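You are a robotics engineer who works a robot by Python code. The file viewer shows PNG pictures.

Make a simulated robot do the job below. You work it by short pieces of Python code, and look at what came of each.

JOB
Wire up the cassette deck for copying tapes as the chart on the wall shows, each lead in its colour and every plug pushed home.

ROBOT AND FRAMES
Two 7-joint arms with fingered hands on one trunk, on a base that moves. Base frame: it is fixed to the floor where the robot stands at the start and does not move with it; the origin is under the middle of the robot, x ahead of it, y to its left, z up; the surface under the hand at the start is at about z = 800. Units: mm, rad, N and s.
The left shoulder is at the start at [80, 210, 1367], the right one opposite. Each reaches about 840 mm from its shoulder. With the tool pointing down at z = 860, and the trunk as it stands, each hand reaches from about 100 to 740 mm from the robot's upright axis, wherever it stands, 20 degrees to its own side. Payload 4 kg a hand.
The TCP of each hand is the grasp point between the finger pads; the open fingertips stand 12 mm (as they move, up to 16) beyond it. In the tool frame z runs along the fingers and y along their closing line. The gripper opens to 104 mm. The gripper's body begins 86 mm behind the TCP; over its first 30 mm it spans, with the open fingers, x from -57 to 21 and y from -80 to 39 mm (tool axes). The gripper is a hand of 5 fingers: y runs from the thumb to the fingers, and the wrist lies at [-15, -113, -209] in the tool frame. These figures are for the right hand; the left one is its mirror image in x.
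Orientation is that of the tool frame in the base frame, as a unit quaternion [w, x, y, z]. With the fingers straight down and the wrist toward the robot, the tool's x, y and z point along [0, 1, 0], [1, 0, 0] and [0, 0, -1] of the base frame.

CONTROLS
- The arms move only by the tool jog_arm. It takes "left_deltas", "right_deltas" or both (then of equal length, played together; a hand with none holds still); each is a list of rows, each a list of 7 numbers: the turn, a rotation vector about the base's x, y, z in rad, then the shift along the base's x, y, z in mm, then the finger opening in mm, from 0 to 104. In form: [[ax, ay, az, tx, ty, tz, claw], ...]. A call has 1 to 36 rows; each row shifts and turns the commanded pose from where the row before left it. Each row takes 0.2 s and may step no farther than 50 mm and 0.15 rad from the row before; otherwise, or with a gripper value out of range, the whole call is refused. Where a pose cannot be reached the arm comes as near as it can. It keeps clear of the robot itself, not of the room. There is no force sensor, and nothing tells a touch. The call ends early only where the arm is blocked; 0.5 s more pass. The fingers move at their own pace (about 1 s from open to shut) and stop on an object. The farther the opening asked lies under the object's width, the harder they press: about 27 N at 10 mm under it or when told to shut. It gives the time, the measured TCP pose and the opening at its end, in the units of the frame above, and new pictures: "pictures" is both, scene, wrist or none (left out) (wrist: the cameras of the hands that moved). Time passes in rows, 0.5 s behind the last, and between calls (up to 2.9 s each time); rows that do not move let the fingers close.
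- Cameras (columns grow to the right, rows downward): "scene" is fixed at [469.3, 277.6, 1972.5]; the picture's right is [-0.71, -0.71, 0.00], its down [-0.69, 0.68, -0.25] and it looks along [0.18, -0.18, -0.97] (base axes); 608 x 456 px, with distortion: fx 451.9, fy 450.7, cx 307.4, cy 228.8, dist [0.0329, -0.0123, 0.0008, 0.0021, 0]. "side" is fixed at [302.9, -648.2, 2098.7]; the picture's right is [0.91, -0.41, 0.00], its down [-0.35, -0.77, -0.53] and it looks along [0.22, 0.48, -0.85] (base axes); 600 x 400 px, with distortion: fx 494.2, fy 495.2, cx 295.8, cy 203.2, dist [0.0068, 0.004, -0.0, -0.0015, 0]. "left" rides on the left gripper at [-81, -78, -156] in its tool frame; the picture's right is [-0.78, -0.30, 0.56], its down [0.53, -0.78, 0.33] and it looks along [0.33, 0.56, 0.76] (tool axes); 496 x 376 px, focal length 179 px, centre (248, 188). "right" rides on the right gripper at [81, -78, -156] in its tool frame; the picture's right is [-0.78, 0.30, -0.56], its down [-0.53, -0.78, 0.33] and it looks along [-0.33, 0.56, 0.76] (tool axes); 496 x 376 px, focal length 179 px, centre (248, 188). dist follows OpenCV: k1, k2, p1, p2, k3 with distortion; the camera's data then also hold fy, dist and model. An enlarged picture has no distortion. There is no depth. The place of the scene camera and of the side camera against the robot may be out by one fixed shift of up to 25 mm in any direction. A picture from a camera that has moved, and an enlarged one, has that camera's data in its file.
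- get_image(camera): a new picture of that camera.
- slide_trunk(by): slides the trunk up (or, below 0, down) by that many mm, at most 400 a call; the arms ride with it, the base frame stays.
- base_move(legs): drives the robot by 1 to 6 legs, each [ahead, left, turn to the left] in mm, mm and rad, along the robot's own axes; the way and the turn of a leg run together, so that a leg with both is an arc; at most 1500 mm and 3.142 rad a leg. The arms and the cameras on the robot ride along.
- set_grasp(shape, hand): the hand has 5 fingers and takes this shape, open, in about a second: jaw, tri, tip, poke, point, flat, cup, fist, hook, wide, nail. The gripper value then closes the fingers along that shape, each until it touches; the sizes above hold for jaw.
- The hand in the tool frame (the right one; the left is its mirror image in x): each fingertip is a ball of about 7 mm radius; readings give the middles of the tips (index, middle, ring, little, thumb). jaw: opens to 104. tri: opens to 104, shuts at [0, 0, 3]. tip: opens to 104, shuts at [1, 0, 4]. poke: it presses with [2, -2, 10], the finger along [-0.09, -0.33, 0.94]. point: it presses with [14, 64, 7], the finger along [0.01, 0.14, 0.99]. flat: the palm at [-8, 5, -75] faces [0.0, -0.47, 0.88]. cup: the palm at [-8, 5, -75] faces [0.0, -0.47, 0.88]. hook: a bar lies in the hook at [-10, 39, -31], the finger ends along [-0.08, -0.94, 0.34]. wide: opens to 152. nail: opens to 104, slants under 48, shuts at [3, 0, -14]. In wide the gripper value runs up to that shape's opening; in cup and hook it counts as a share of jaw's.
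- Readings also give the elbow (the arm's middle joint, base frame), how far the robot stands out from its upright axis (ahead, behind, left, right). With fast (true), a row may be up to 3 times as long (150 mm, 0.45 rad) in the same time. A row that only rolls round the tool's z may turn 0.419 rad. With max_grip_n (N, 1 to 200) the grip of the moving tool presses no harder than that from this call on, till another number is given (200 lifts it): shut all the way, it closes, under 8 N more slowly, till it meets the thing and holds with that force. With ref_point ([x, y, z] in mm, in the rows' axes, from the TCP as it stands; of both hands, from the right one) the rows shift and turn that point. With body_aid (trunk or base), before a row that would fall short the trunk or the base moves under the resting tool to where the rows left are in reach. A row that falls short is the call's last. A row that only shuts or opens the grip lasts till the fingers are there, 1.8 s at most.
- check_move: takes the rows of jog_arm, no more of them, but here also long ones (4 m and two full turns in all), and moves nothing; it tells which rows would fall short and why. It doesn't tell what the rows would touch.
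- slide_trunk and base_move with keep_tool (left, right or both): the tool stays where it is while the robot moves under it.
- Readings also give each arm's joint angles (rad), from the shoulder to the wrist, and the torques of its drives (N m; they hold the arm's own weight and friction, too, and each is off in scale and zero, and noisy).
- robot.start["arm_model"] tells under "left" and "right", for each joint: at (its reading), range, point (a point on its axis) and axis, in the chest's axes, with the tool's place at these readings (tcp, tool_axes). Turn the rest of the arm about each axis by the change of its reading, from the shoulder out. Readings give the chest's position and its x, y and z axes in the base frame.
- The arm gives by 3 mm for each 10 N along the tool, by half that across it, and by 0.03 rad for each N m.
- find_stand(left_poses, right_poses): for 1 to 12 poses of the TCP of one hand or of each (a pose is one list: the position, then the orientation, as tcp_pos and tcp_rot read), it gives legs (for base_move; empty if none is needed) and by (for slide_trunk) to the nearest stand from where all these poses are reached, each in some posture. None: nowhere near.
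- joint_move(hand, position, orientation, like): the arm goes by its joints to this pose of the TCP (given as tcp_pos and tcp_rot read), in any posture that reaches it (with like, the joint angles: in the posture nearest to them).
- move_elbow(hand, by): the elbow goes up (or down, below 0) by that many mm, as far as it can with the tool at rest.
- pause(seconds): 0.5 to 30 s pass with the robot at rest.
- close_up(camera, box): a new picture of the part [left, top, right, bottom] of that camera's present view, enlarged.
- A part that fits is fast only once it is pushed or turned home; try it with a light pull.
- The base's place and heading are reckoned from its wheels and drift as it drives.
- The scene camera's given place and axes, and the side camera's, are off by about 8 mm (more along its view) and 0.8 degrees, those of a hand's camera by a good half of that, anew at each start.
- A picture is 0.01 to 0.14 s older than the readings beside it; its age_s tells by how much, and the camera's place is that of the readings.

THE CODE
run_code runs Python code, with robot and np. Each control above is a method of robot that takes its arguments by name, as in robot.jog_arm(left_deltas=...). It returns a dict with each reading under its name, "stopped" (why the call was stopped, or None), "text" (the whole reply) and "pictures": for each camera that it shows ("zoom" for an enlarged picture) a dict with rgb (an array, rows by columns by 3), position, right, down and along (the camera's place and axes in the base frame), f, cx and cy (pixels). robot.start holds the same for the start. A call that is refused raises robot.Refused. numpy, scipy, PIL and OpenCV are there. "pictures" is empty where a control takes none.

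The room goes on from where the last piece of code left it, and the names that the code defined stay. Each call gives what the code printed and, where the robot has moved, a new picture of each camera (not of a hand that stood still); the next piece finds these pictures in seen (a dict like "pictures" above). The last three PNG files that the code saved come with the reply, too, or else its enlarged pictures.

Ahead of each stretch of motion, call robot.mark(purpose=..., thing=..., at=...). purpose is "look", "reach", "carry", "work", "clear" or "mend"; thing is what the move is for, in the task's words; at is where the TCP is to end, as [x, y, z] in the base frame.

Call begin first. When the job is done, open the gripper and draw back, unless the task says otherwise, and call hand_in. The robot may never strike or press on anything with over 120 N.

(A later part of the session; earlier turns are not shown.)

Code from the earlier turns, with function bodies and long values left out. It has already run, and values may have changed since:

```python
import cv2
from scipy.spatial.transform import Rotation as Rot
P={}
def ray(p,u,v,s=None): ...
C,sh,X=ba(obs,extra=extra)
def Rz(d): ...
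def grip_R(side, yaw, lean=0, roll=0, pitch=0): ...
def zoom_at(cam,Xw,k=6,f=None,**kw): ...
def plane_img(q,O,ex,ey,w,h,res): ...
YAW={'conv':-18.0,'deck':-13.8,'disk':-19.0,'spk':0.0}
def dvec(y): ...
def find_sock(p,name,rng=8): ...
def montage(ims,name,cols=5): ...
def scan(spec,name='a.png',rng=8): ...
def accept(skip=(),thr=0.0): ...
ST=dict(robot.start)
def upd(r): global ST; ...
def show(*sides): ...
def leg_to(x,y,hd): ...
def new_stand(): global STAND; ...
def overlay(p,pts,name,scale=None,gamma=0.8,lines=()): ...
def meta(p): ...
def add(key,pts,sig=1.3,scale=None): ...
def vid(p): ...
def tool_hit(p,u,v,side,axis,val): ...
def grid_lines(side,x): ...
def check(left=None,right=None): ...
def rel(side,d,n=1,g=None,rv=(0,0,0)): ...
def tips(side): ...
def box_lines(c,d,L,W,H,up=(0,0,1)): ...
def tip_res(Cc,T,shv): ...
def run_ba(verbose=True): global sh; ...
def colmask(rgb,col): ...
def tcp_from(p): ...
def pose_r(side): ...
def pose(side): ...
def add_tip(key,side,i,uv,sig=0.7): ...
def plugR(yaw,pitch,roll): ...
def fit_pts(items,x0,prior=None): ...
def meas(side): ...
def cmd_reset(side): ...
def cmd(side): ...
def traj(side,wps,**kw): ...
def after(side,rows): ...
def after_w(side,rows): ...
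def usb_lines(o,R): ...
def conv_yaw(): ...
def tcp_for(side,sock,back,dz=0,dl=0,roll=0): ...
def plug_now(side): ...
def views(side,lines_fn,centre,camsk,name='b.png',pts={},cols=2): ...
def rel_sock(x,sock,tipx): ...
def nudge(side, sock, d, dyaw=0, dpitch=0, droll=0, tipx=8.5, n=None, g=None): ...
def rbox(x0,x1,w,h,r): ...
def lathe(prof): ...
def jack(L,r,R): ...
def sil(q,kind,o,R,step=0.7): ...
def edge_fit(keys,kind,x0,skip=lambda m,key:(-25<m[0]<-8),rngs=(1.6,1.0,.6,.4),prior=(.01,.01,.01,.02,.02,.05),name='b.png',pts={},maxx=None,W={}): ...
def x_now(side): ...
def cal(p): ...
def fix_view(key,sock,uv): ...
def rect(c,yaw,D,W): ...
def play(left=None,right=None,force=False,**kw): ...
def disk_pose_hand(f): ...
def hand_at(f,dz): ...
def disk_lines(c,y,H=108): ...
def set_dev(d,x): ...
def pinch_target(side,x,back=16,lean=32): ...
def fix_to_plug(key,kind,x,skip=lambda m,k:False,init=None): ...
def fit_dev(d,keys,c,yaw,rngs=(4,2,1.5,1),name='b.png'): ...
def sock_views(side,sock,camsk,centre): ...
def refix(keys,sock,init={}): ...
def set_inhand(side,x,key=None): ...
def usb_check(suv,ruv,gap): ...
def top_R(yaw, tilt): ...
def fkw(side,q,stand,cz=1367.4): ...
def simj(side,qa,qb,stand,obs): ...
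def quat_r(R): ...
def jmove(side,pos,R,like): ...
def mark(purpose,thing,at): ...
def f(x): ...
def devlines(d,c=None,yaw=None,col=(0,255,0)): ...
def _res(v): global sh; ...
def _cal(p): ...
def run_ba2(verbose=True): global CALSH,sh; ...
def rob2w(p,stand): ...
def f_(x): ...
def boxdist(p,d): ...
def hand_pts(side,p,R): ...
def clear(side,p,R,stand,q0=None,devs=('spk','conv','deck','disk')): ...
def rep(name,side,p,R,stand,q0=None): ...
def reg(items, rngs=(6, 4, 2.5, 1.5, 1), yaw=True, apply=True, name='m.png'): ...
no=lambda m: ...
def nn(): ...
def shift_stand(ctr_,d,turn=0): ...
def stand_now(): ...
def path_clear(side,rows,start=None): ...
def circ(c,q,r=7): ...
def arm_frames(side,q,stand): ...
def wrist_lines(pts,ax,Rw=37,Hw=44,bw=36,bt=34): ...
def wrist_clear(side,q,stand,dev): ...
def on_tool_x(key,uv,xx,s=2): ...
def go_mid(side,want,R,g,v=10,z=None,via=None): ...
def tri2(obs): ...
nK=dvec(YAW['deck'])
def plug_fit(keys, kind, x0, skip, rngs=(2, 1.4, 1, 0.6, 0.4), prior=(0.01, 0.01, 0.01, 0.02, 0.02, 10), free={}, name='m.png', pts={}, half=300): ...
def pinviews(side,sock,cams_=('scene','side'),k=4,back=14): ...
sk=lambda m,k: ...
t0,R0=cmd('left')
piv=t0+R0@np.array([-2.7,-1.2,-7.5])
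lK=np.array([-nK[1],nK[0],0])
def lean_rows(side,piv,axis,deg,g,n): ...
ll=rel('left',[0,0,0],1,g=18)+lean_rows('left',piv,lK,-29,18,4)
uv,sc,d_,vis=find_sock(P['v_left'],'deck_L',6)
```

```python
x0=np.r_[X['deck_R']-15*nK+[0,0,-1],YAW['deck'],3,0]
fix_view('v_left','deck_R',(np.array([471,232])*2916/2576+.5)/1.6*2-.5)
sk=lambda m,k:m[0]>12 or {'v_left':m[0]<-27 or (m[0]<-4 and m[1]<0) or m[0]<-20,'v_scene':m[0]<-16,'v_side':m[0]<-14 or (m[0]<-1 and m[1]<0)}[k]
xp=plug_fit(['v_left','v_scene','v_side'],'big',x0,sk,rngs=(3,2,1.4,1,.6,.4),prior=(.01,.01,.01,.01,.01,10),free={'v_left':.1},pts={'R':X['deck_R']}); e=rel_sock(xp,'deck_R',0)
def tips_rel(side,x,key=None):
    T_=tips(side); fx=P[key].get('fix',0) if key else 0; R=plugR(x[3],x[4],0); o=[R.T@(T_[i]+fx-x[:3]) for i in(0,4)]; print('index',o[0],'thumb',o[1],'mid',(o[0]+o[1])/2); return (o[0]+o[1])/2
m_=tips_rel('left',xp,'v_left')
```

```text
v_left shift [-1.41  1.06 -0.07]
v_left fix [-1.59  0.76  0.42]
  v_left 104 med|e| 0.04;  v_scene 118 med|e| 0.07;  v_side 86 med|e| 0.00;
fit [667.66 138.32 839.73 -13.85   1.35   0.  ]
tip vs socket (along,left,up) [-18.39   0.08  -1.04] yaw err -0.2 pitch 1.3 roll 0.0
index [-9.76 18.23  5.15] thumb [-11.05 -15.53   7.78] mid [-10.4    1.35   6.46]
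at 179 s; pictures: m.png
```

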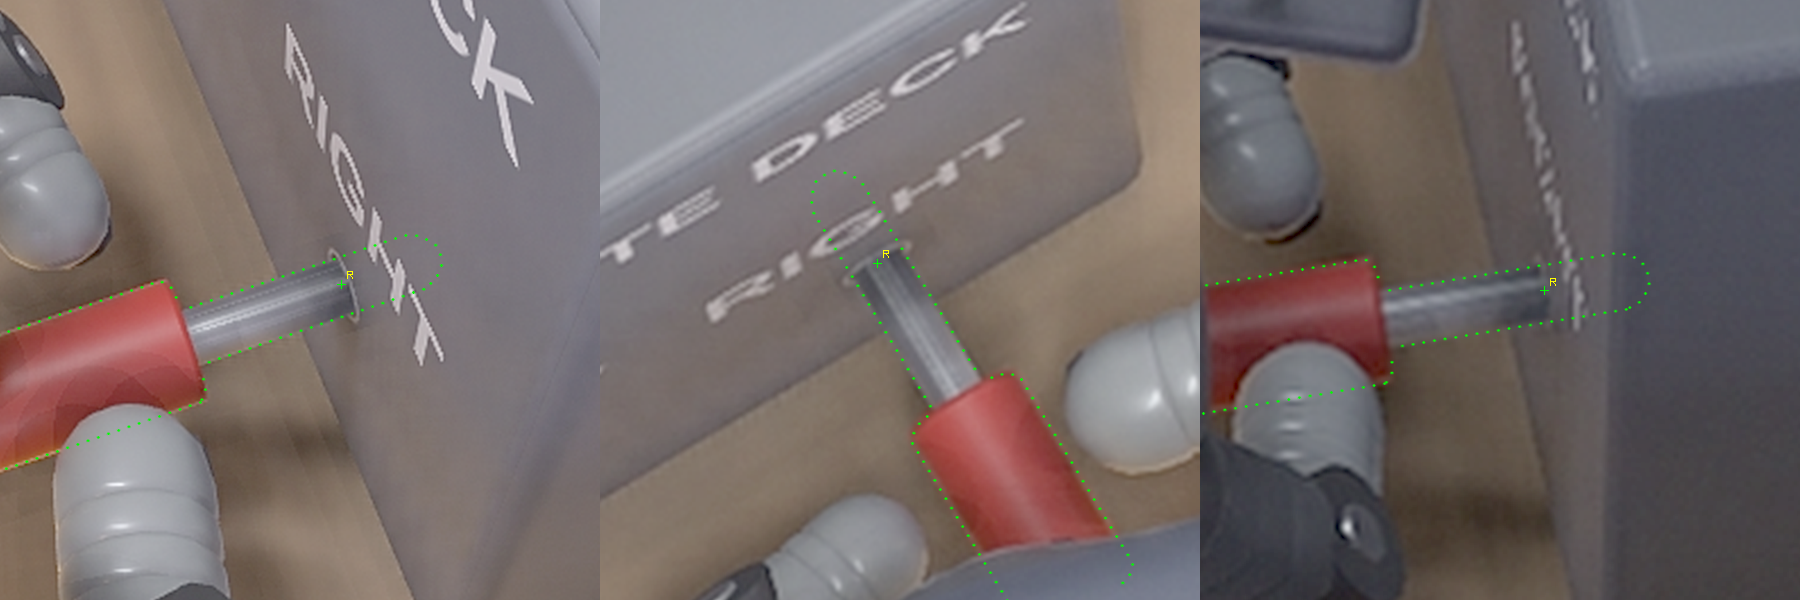

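```python
SK=Rz(YAW['deck'])
ll=rel('left',SK@np.array([-7.2,-0.8,-1.4]),2,g=18)+rel('left',[0,0,0],1,g=0)
r=play(left=ll,blend=0,max_grip_n=18)
def state(side,sock,x0,sk,free=.1,cams_=('scene','side'),kind='big',suv=None,rngs=(3,2,1.4,1,.6,.4),fix=None):
    pinviews(side,sock,cams_,back=12); key='v_'+side
    if fix is not None: P[key]['fix']=np.array(fix,float)
    x=plug_fit([key]+['v_'+c for c in cams_],kind,x0,sk,rngs=rngs,prior=(.01,.01,.01,.01,.01,10),free={key:free},pts={'S':X[sock]}); rel_sock(x,sock,0); tips_rel(side,x,key)
    print('lag',Rz(-YAW[sock.split('_')[0]])@(cmd(side)[0]-pose(side)[0]),'w',ST[side+'_gripper_width']); return x
fxL=P['v_left']['fix'].copy()
xp=state('left','deck_R',xp,sk,fix=fxL)
```

```text
left at [656.08 141.19 830.24] err [-0.81  1.1   0.66] [ 5. -3.  2.] w 8.2 q [-1.07  0.36  2.48  1.49 -0.35 -0.39  0.96]
v_left fix [-0.6  -0.67  2.18]
  v_left 106 med|e| 0.06;  v_scene 118 med|e| 0.07;  v_side 87 med|e| 0.01;
fit [667.41 138.64 839.96 -14.35   1.79   0.  ]
tip vs socket (along,left,up) [-18.7    0.33  -0.82] yaw err -0.7 pitch 1.8 roll 0.0
index [-14.35  11.08   6.05] thumb [-17.48 -12.89   8.47] mid [-15.92  -0.9    7.26]
lag [ 0.98 -2.02 -1.2 ] w 8.2
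at 181 s; pictures: scene, left, side, m.png
```

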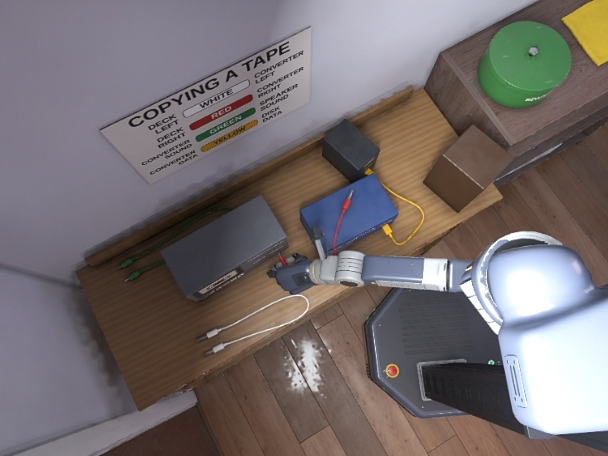

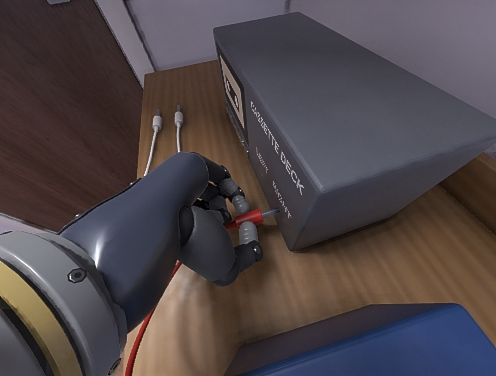

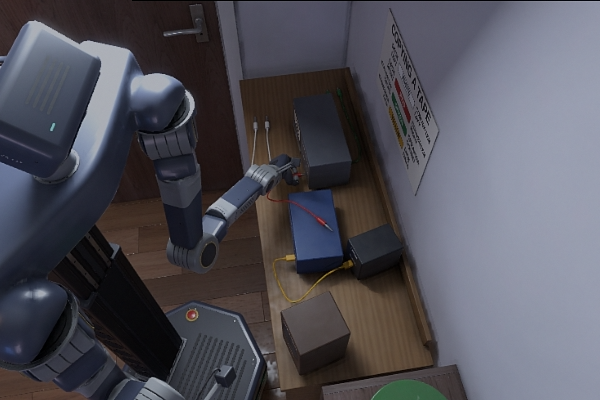

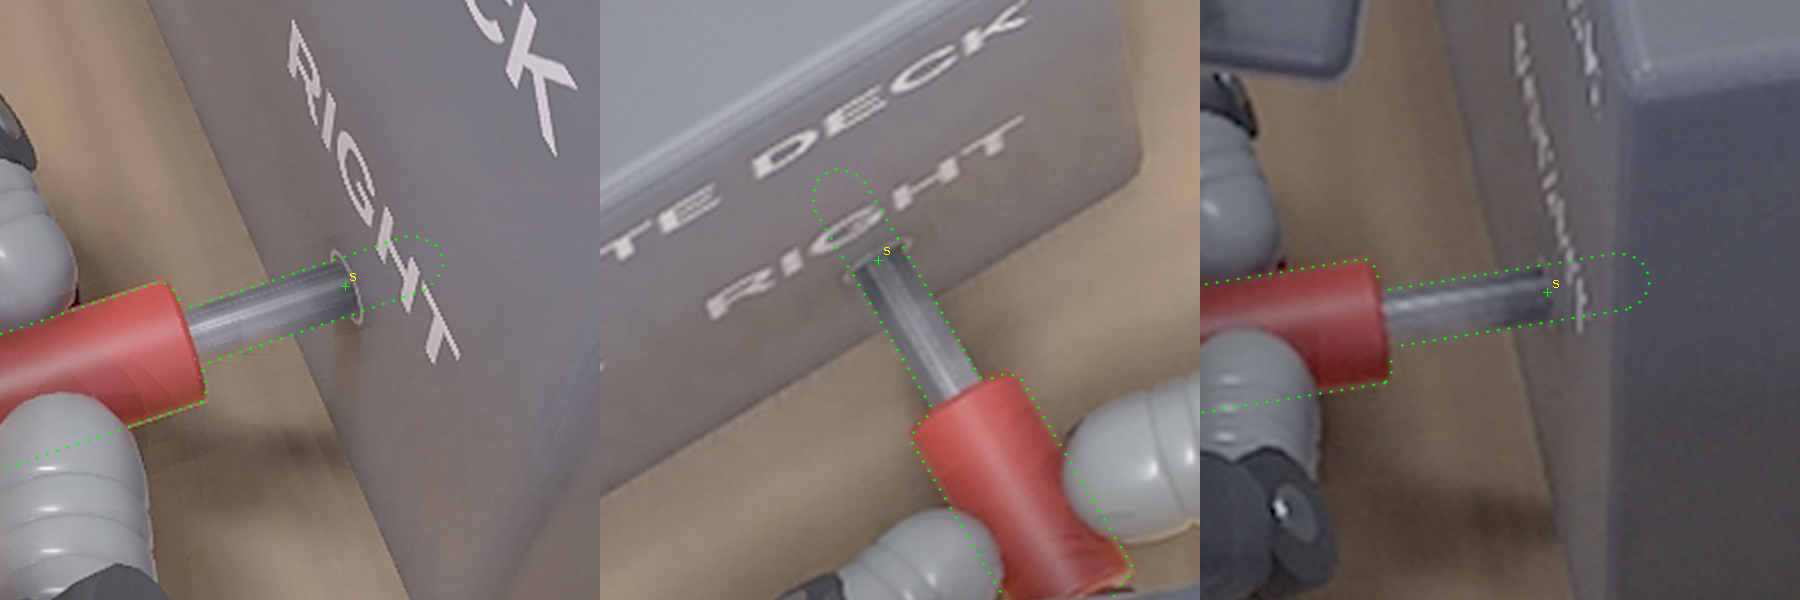

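```python
ll=rel('left',SK@np.array([12,0.5,0.7]),4,g=0)
r=play(left=ll,blend=0)
sk2=lambda m,k:m[0]>4 or {'v_left':m[0]<-27 or (m[0]<-4 and m[1]<0) or m[0]<-20,'v_scene':m[0]<-10,'v_side':m[0]<-14 or (m[0]<-5 and m[1]<0)}[k]
x0=xp.copy(); x0[:3]+=9*nK
xp=state('left','deck_R',x0,sk2,fix=fxL,rngs=(4,3,2,1.4,1,.6,.4))
```

```text
left at [668.21 138.23 832.02] err [-0.46  0.48  1.75] [ 4. -2.  2.] w 7.0 q [-1.    0.35  2.39  1.47 -0.41 -0.41  1.01]
v_left fix [-0.43  0.8  -0.52]
  v_left 72 med|e| 0.04;  v_scene 62 med|e| 0.07;  v_side 63 med|e| 0.01;
fit [674.58 136.42 840.09 -13.55   2.77   0.  ]
tip vs socket (along,left,up) [-11.21  -0.14  -0.69] yaw err 0.1 pitch 2.8 roll 0.0
index [-11.13  12.61   3.74] thumb [-14.04 -11.65   4.7 ] mid [-12.59   0.48   4.22]
lag [ 0.63 -1.69 -1.07] w 7.0
at 182 s; pictures: scene, left, side, m.png
```

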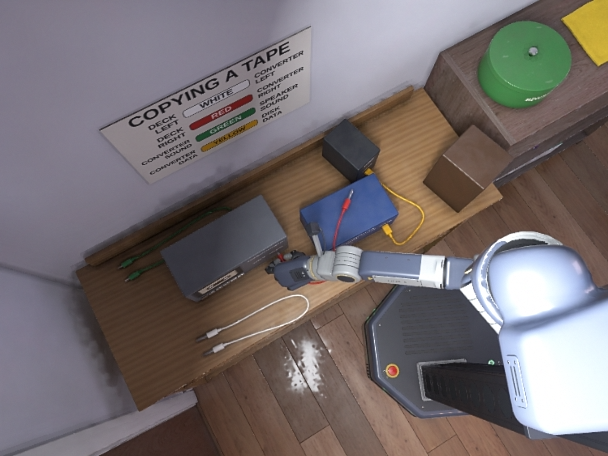

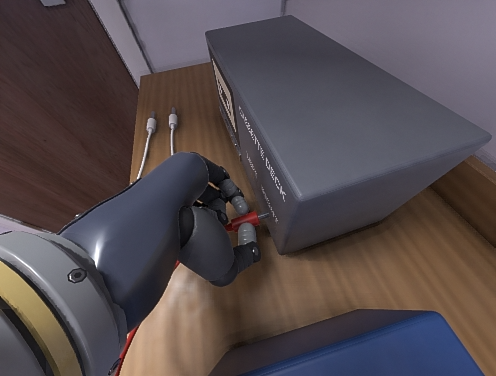

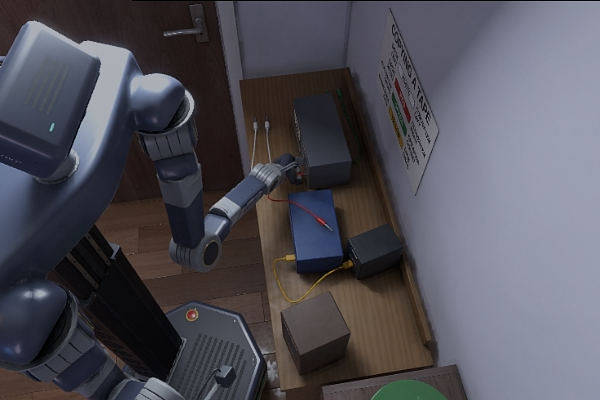

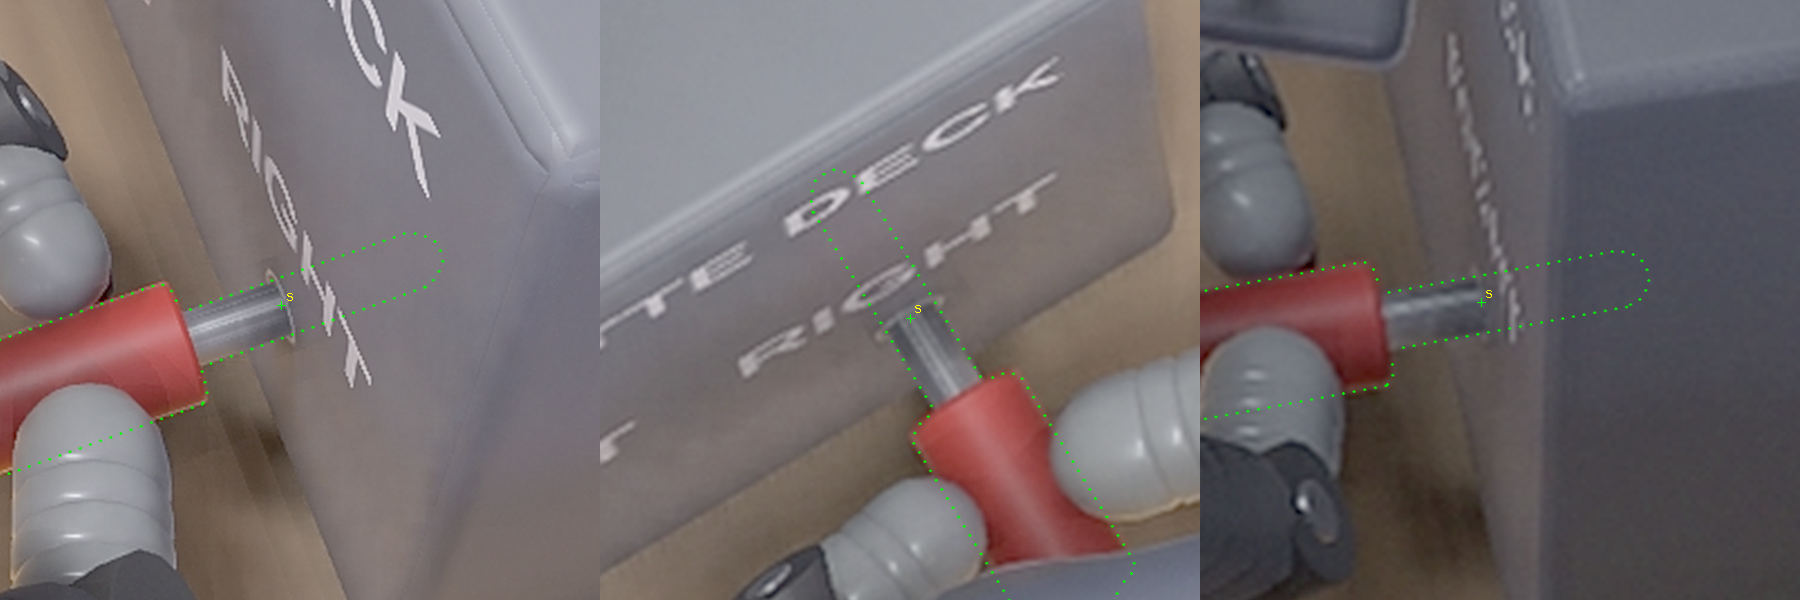

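```python
ll=rel('left',[0,0,0],1,g=19)+rel('left',SK@np.array([-14,0,-2.0]),2,g=19)+rel('left',SK@np.array([-9,0,-3.2]),2,g=16)+rel('left',[0,0,0],1,g=0)
r=play(left=ll,blend=0,max_grip_n=14)
sk3=lambda m,k:m[0]>4 or m[0]<-22
xp=state('left','deck_R',xp,sk3,fix=fxL)
montage([overlay(P[k],{},None,gamma=.55,scale=1.6) for k in['v_left','v_scene','v_side']],'m.png',3)
```

```text
left at [646.19 144.29 826.37] err [-0.13  1.11  1.29] [ 5. -4.  2.] w 3.2 q [-1.08  0.38  2.53  1.49 -0.28 -0.37  0.87]
v_left fix [-1.85 -0.74  1.64]
  v_left 107 med|e| 0.03;  v_scene 109 med|e| 0.07;  v_side 111 med|e| 0.01;
fit [674.49 136.8  840.92 -14.01  -0.6    0.  ]
tip vs socket (along,left,up) [-11.39   0.21   0.14] yaw err -0.4 pitch -0.6 roll 0.0
index [-34.17   6.07   1.71] thumb [-35.98  -8.72   2.  ] mid [-35.07  -1.32   1.86]
lag [-0.33 -2.66 -1.66] w 3.2
at 185 s; pictures: scene, left, side
```

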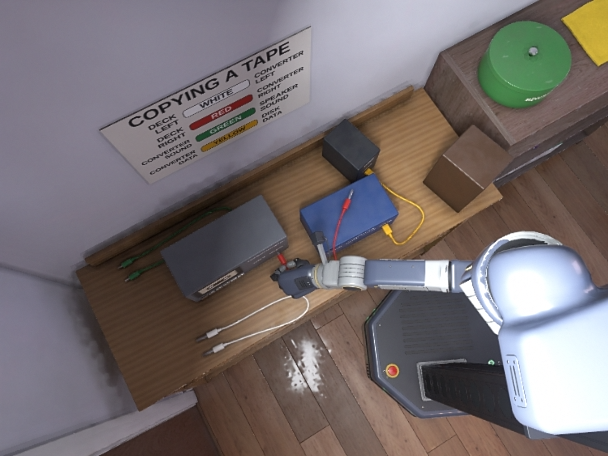

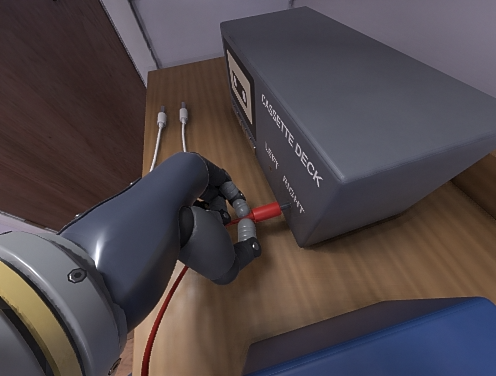

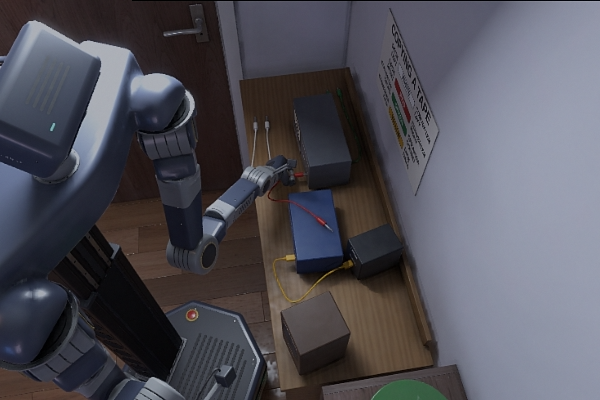

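View /workdir/runs/start0/m.png

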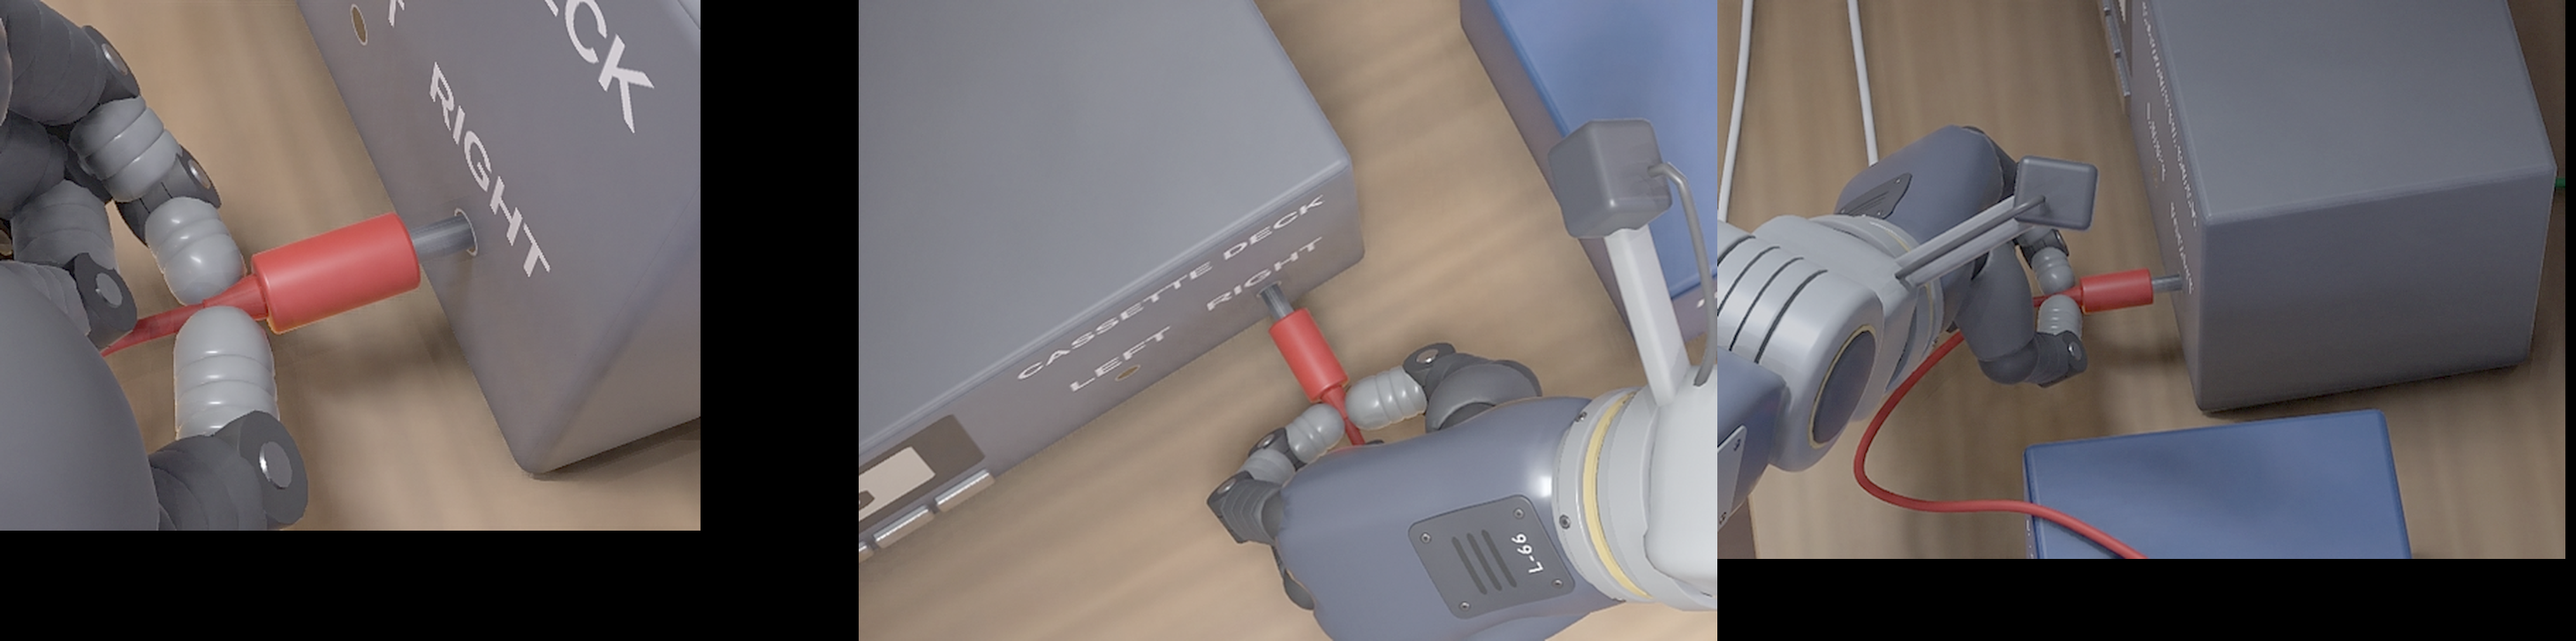

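```python
ll=rel('left',SK@np.array([12,0.6,-0.6]),3,g=0)+rel('left',SK@np.array([5,0,0]),2,g=0)
r=play(left=ll,blend=0)
sk4=lambda m,k:m[0]>-1.5 or m[0]<-22
x0=xp.copy(); x0[:3]=X['deck_R']-1*nK
xp=state('left','deck_R',x0,lambda m,k:m[0]>-1.5 or m[0]<-27,fix=fxL)
montage([overlay(P[k],{},None,gamma=.55,scale=1.6) for k in['v_left','v_scene','v_side']],'m.png',3)
```

```text
left at [657.75 141.8  825.35] err [-5.22  2.1   0.88] [ 2. -3.  6.] w 2.9 q [-0.99  0.37  2.43  1.46 -0.35 -0.37  0.92]
v_left fix [-0.06  0.26  1.64]
  v_left 108 med|e| 0.03;  v_scene 107 med|e| 0.07;  v_side 108 med|e| 0.01;
fit [685.09 134.34 840.62 -14.7    0.05   0.  ]
tip vs socket (along,left,up) [-0.5   0.32 -0.16] yaw err -1.1 pitch 0.1 roll 0.0
index [-32.12   6.19   1.25] thumb [-34.74  -9.13   2.21] mid [-33.43  -1.47   1.73]
lag [ 5.15 -1.26 -1.12] w 2.9
at 187 s; pictures: scene, left, side
```

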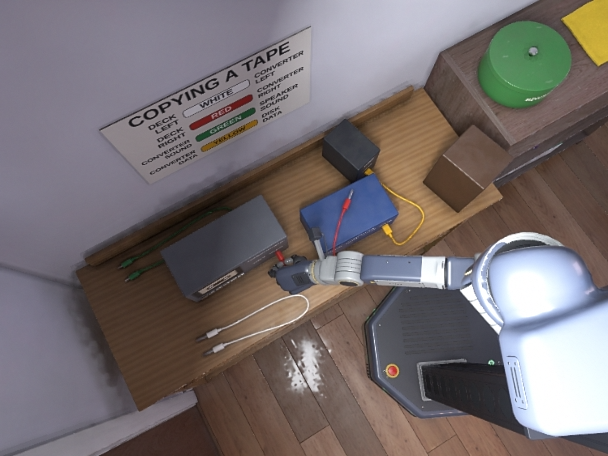

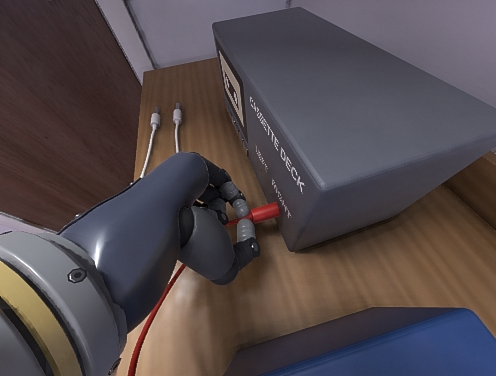

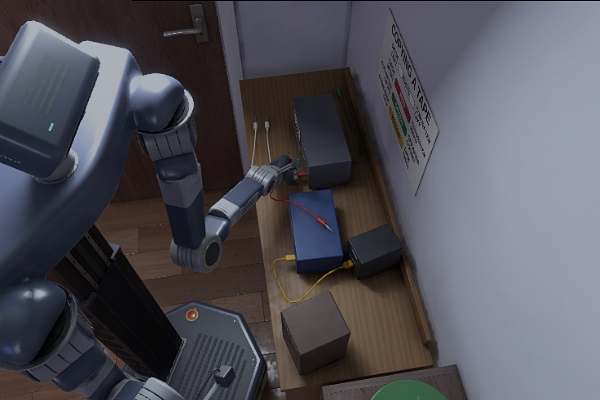

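View /workdir/runs/start0/m.png

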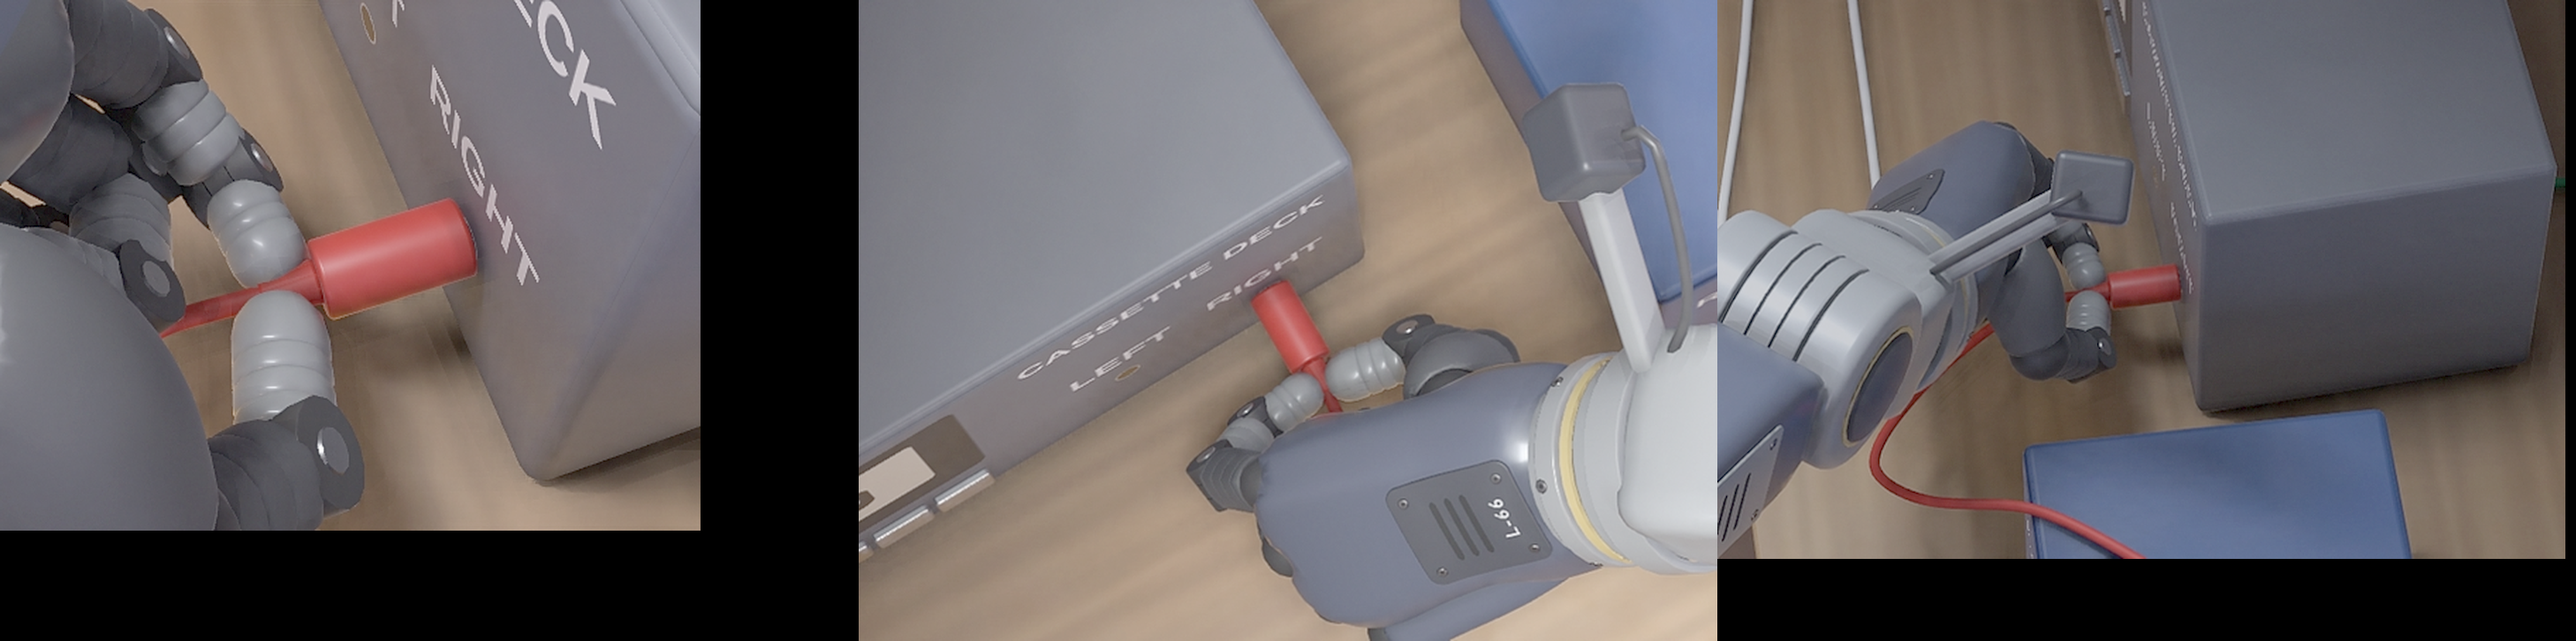

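```python
g_before=Rz(-YAW['deck'])@(xp[:3]-X['deck_R'])
ll=rel('left',2*nK,1,g=0)+rel('left',[0,0,0],1,g=0)+rel('left',-10.5*nK,3,g=0)
r=play(left=ll,blend=0)
xp=state('left','deck_R',xp,lambda m,k:m[0]>-1.5 or m[0]<-27,fix=fxL)
zoom_at('left',X['deck_R'],k=6,scale=2,key='v_left')
montage([overlay(P[k],{},None,gamma=.55,scale=1.6) for k in['v_left','v_side']],'m.png',3)
```

```text
left at [657.87 141.07 825.52] err [ 3.14 -0.72  1.05] [ 4. -4. -0.] w 1.8 q [-1.02  0.37  2.46  1.47 -0.32 -0.37  0.9 ]
v_left fix [-0.96 -0.07  2.44]
  v_left 108 med|e| 0.03;  v_scene 107 med|e| 0.07;  v_side 108 med|e| 0.01;
fit [685.99 133.79 840.7  -13.87   0.08   0.  ]
tip vs socket (along,left,up) [ 0.49 -0.01 -0.08] yaw err -0.3 pitch 0.1 roll 0.0
index [-33.76   5.58   1.32] thumb [-36.3   -9.88   2.72] mid [-35.03  -2.15   2.02]
lag [-3.23 -0.64 -1.27] w 1.8
at 188 s; pictures: scene, side, m.png
```

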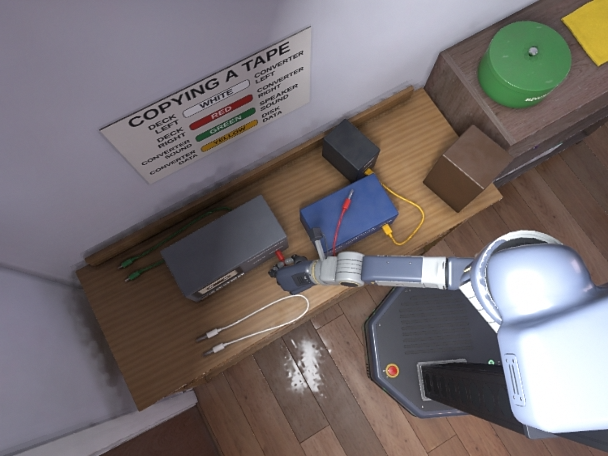

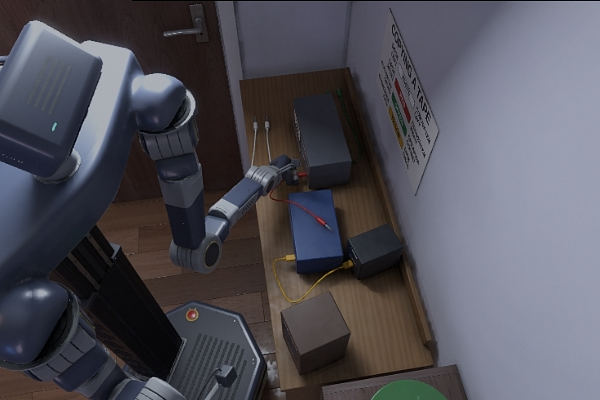

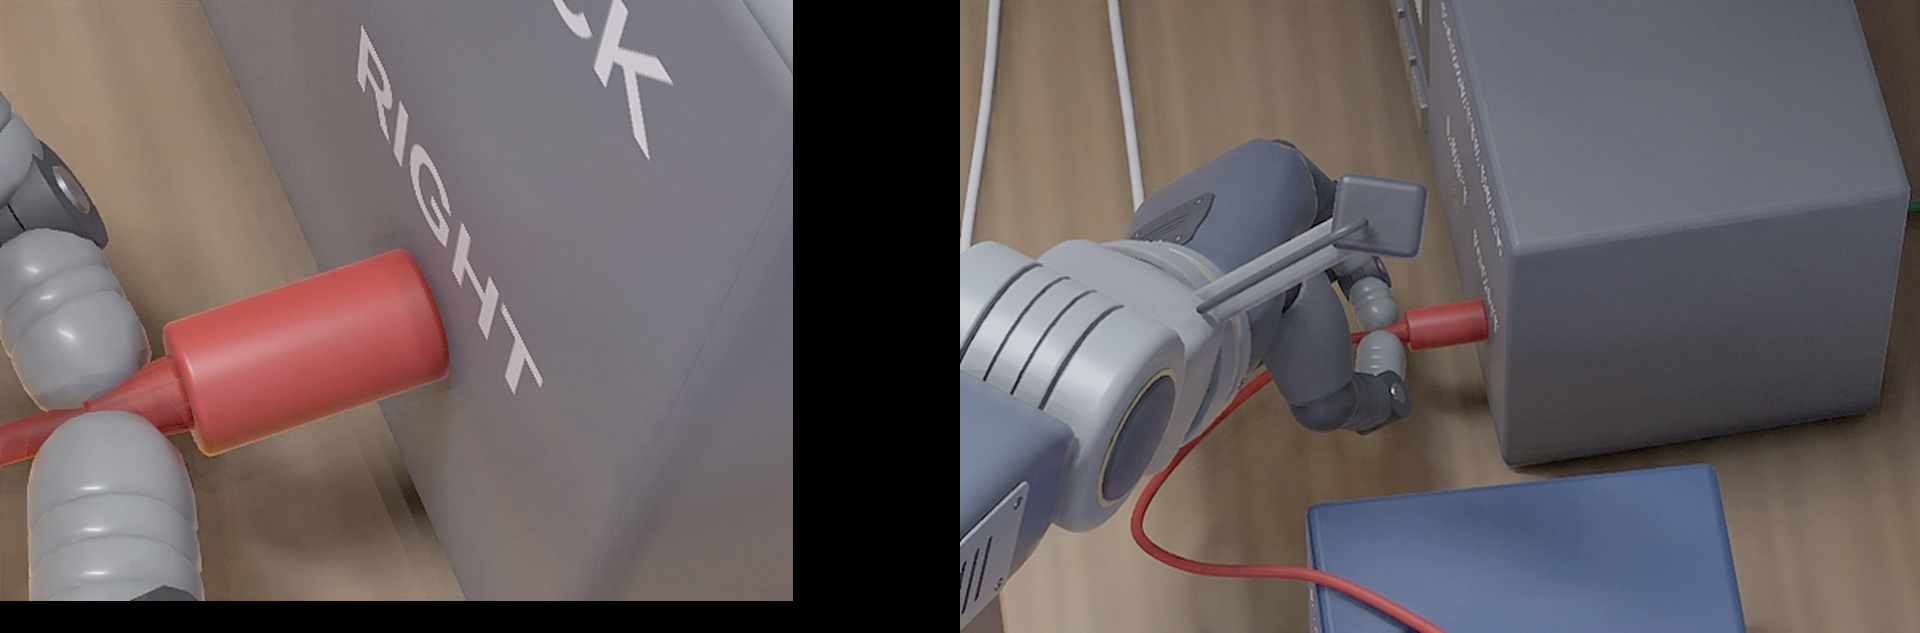

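View /workdir/runs/start0/m.png

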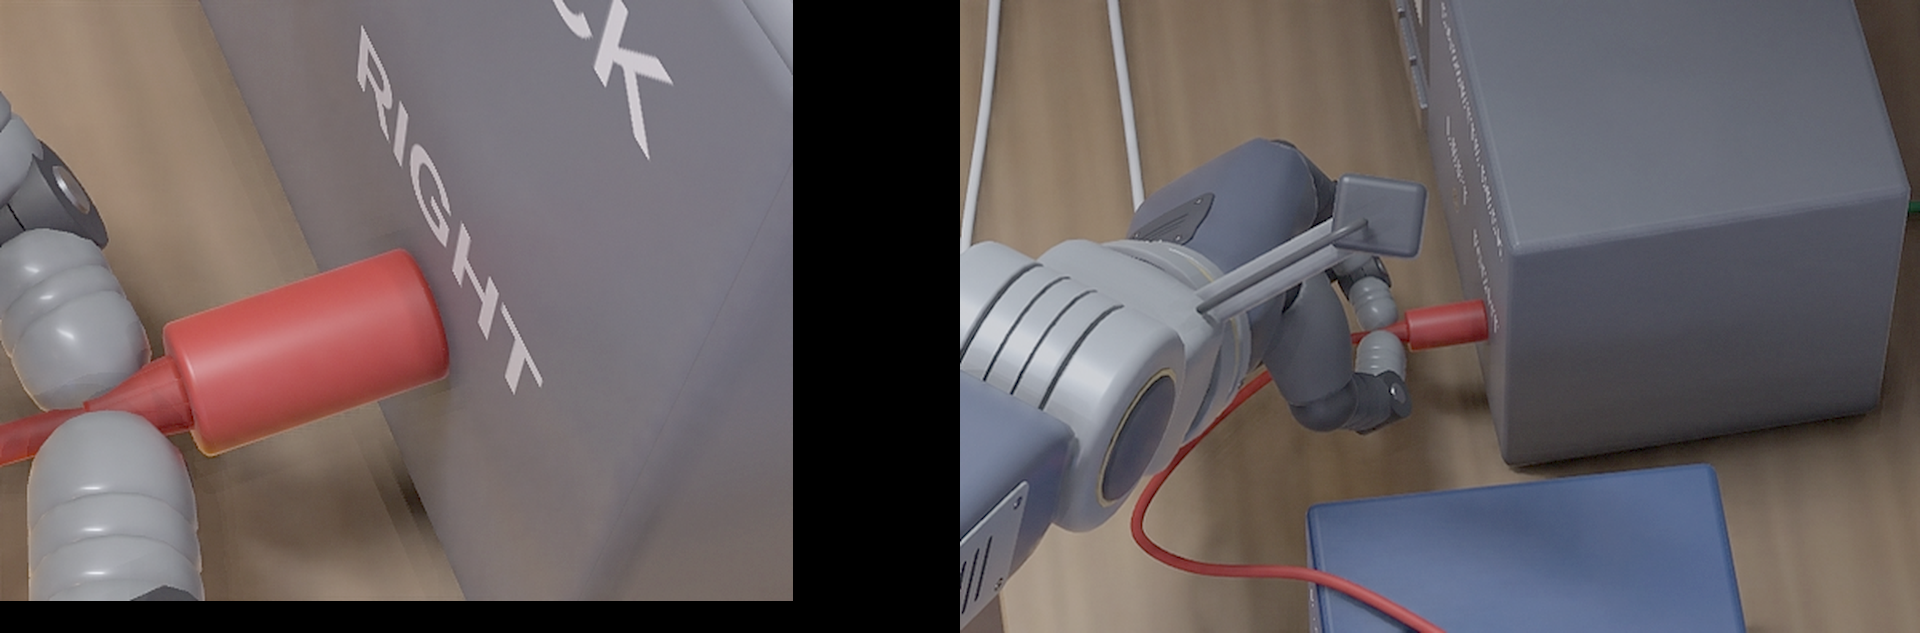

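```python
for cam in['scene','side']: zoom_at(cam,[625,-70,897],k=6,scale=2,key='p_'+cam)
def guess_plug(key,uv_sh,uv_tip,z,s=2):
    q=cal(P[key]); o=[]
    for uv in(uv_sh,uv_tip):
        a,d=ray(q,*uv,s); o.append(a+d*(z-a[2])/d[2])
    return np.r_[o[0],np.degrees(np.arctan2(*(o[1]-o[0])[1::-1])),0,0]
montage([overlay(P[k],{},None,gamma=.6,scale=1.5) for k in['p_scene','p_side']],'m.png',2)
def color_plug(key,col,z,near):
    # body of a plug of this colour: the thickest blob near the point
    im=P[key]['rgb'].astype(float); r_,g_,b_=im.transpose(2,0,1)
    m={'red':(r_>1.5*g_)&(r_>1.5*b_),'green':(g_>1.25*r_)&(g_>1.1*b_),'white':(im.min(2)>.8*im.max(2))&(im.mean(2)>np.percentile(im.mean(2),90))}[col].astype(np.uint8)
    q=cal(P[key]); pm=q['f']/((np.array(near)-q['position'])@q['along']); k=int(8*pm)|1
    m=cv2.morphologyEx(m,cv2.MORPH_OPEN,cv2.getStructuringElement(cv2.MORPH_ELLIPSE,(k,k))); n_,lab=cv2.connectedComponents(m); out=[]
    for i in range(1,n_):
        v,u=np.nonzero(lab==i); W=[]
        for uu,vv in zip(u[::3],v[::3]):
            a,d=ray(q,uu,vv,1); W.append(a+d*(z-a[2])/d[2])
        W=np.array(W); c=W.mean(0); e=np.linalg.svd(W[:,:2]-c[:2],full_matrices=False)[2][0]; out.append((c,np.degrees(np.arctan2(e[1],e[0]))))
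    return sorted(out,key=lambda o:np.linalg.norm(o[0]-near))
cc,yy=color_plug('p_scene','red',896.5,[625,-70,897])[0]; yy=(yy+60+90)%180-90-60; print(cc,yy)
xr2=edge_fit(['p_scene','p_side'],'big',np.r_[cc+13*dvec(yy),yy,0,0],skip=lambda m,k:m[0]<-30,rngs=(4,3,2,1,.6),prior=(.01,.01,.01,.01,.05,10),name='m.png')
```

```text
[637.27 -69.22 896.5 ] -68.10226593403229
  p_scene 176 med|e| 0.08;  p_side 178 med|e| 0.12;
fit [641.99 -81.06 898.07 -67.89  -1.2   -0.  ]
at 188 s; pictures: m.png
```

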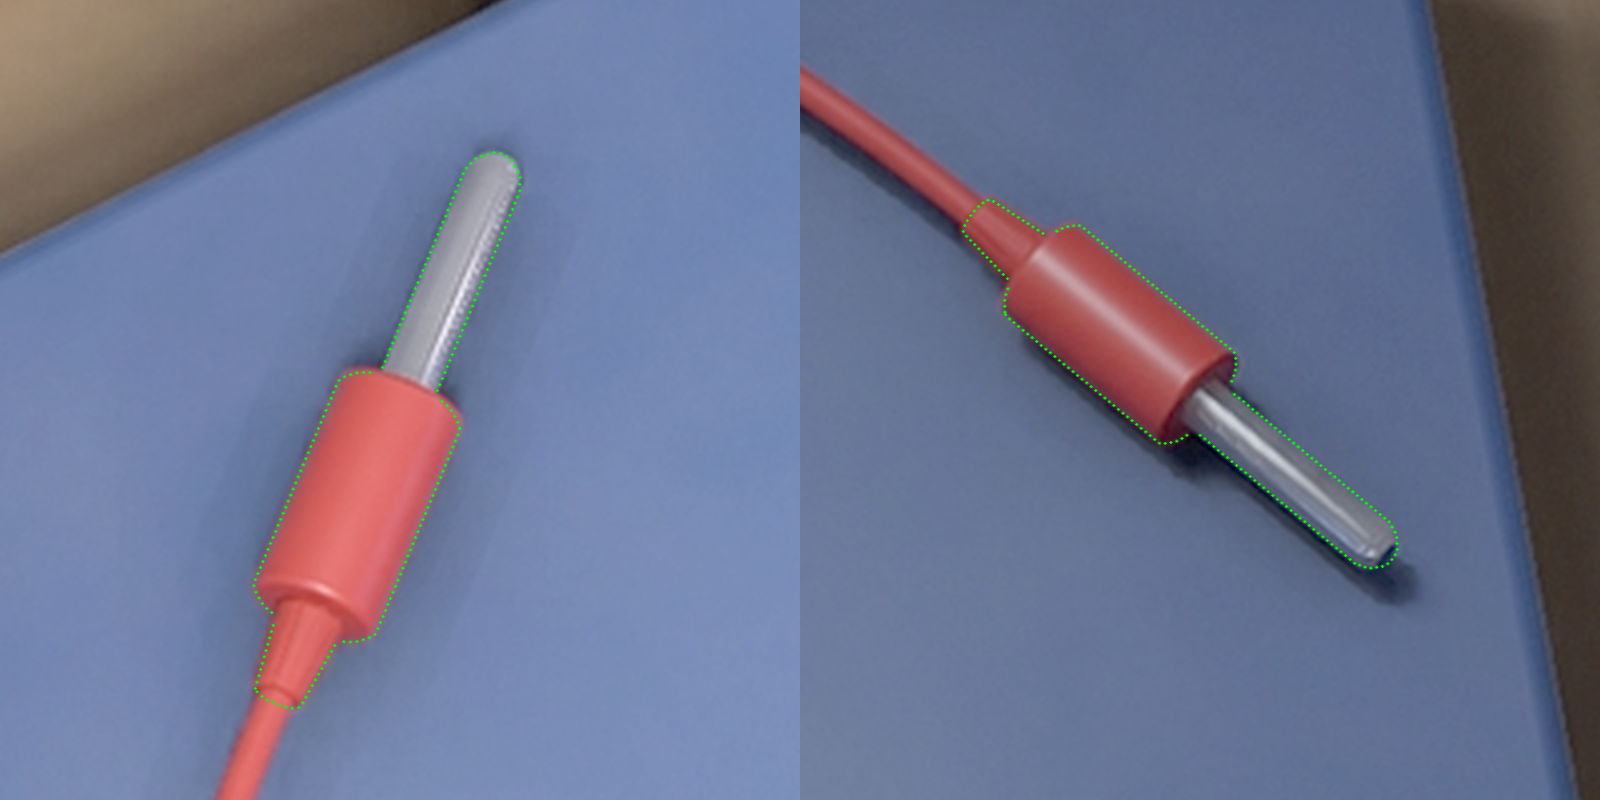

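```python
def nail_target(side,x,back=16,roll=0):
    R=grip_R(side,x[3],0,roll); sx=-1 if side=='left' else 1
    return x[:3]-back*dvec(x[3])-R@np.array([2.5*sx,-0.3,-7.7]),R
gN,RN=nail_target('left',xr2); d2=dvec(xr2[3]); print(gN)
t0,R0=cmd('left')
mark('clear','red plug in deck RIGHT',t0+[-8,0,60])
ll=rel('left',3*nK,1,g=8)+rel('left',[0,0,0],1,g=26); r=play(left=ll,blend=0)
mark('reach','second red plug',gN)
t0,R0=cmd('left')
ll=traj('left',[(t0+[-5,1,28],R0,26),(t0+[-18,-15,100],grip_R('left',-22,20),26),((628,10,955),grip_R('left',-48,7),25),(gN+[0,0,42],RN,24),(gN+[0,0,18],RN,24)],v=35)
path_clear('left',ll)
r=play(left=ll,blend=0)
def hover_check(side,x,kind='big',skip=lambda m,k:m[0]<-10,name='m.png'):
    key='v_'+side; zoom_at(side,x[:3]-10*dvec(x[3])+[0,0,8],k=4,scale=2,key=key)
    xx=edge_fit([key],kind,x,skip=skip,prior=(.01,.01,3,.05,3,3),name=None,rngs=(4,3,2,1,.6,.4)); T_=tips(side)
    o=[Rz(-xx[3])@(T_[i]-xx[:3]) for i in(0,4)]; print('index',o[0],'thumb',o[1],'mid',(o[0]+o[1])/2)
    im=overlay(P[key],{},None,gamma=.6,lines=[(circ(T_[i],cal(P[key])),(0,255,0)) for i in(0,4)])
    for a in sil(cal(P[key]),kind,xx[:3],plugR(*xx[3:]),1.2)[0][:,3:5]: cv2.circle(im,tuple(np.round(((a+.5)*2-.5)*16).astype(int)),12,(0,255,0),-1,cv2.LINE_AA,4)
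    montage([im],name); return xx,(o[0]+o[1])/2
xx,mid=hover_check('left',xr2)
```

```text
[635.3  -63.81 890.37]
left at [657.12 142.04 824.26] err [-0.52  0.99 -0.22] [ 4. -3.  3.] w 26.9 q [-1.    0.37  2.45  1.46 -0.33 -0.37  0.9 ]
clearance {'conv': 24, 'deck': 31} q [-1.21  0.68  2.13  1.82 -0.69 -0.8   0.2 ]
left at [635.42 -65.58 907.13] err [ 0.1  -1.78 -1.24] [ 0. -2.  1.] w 25.1 q [-1.4   0.53  2.14  1.82 -0.67 -0.92  0.39]
  v_left 118 med|e| 0.01;
fit [642.67 -82.9  898.06 -68.38  -1.2   -0.  ]
index [-16.4   19.8   23.49] thumb [-17.08 -19.71  24.21] mid [-16.74   0.05  23.85]
at 192 s; pictures: scene, left, side, m.png
```

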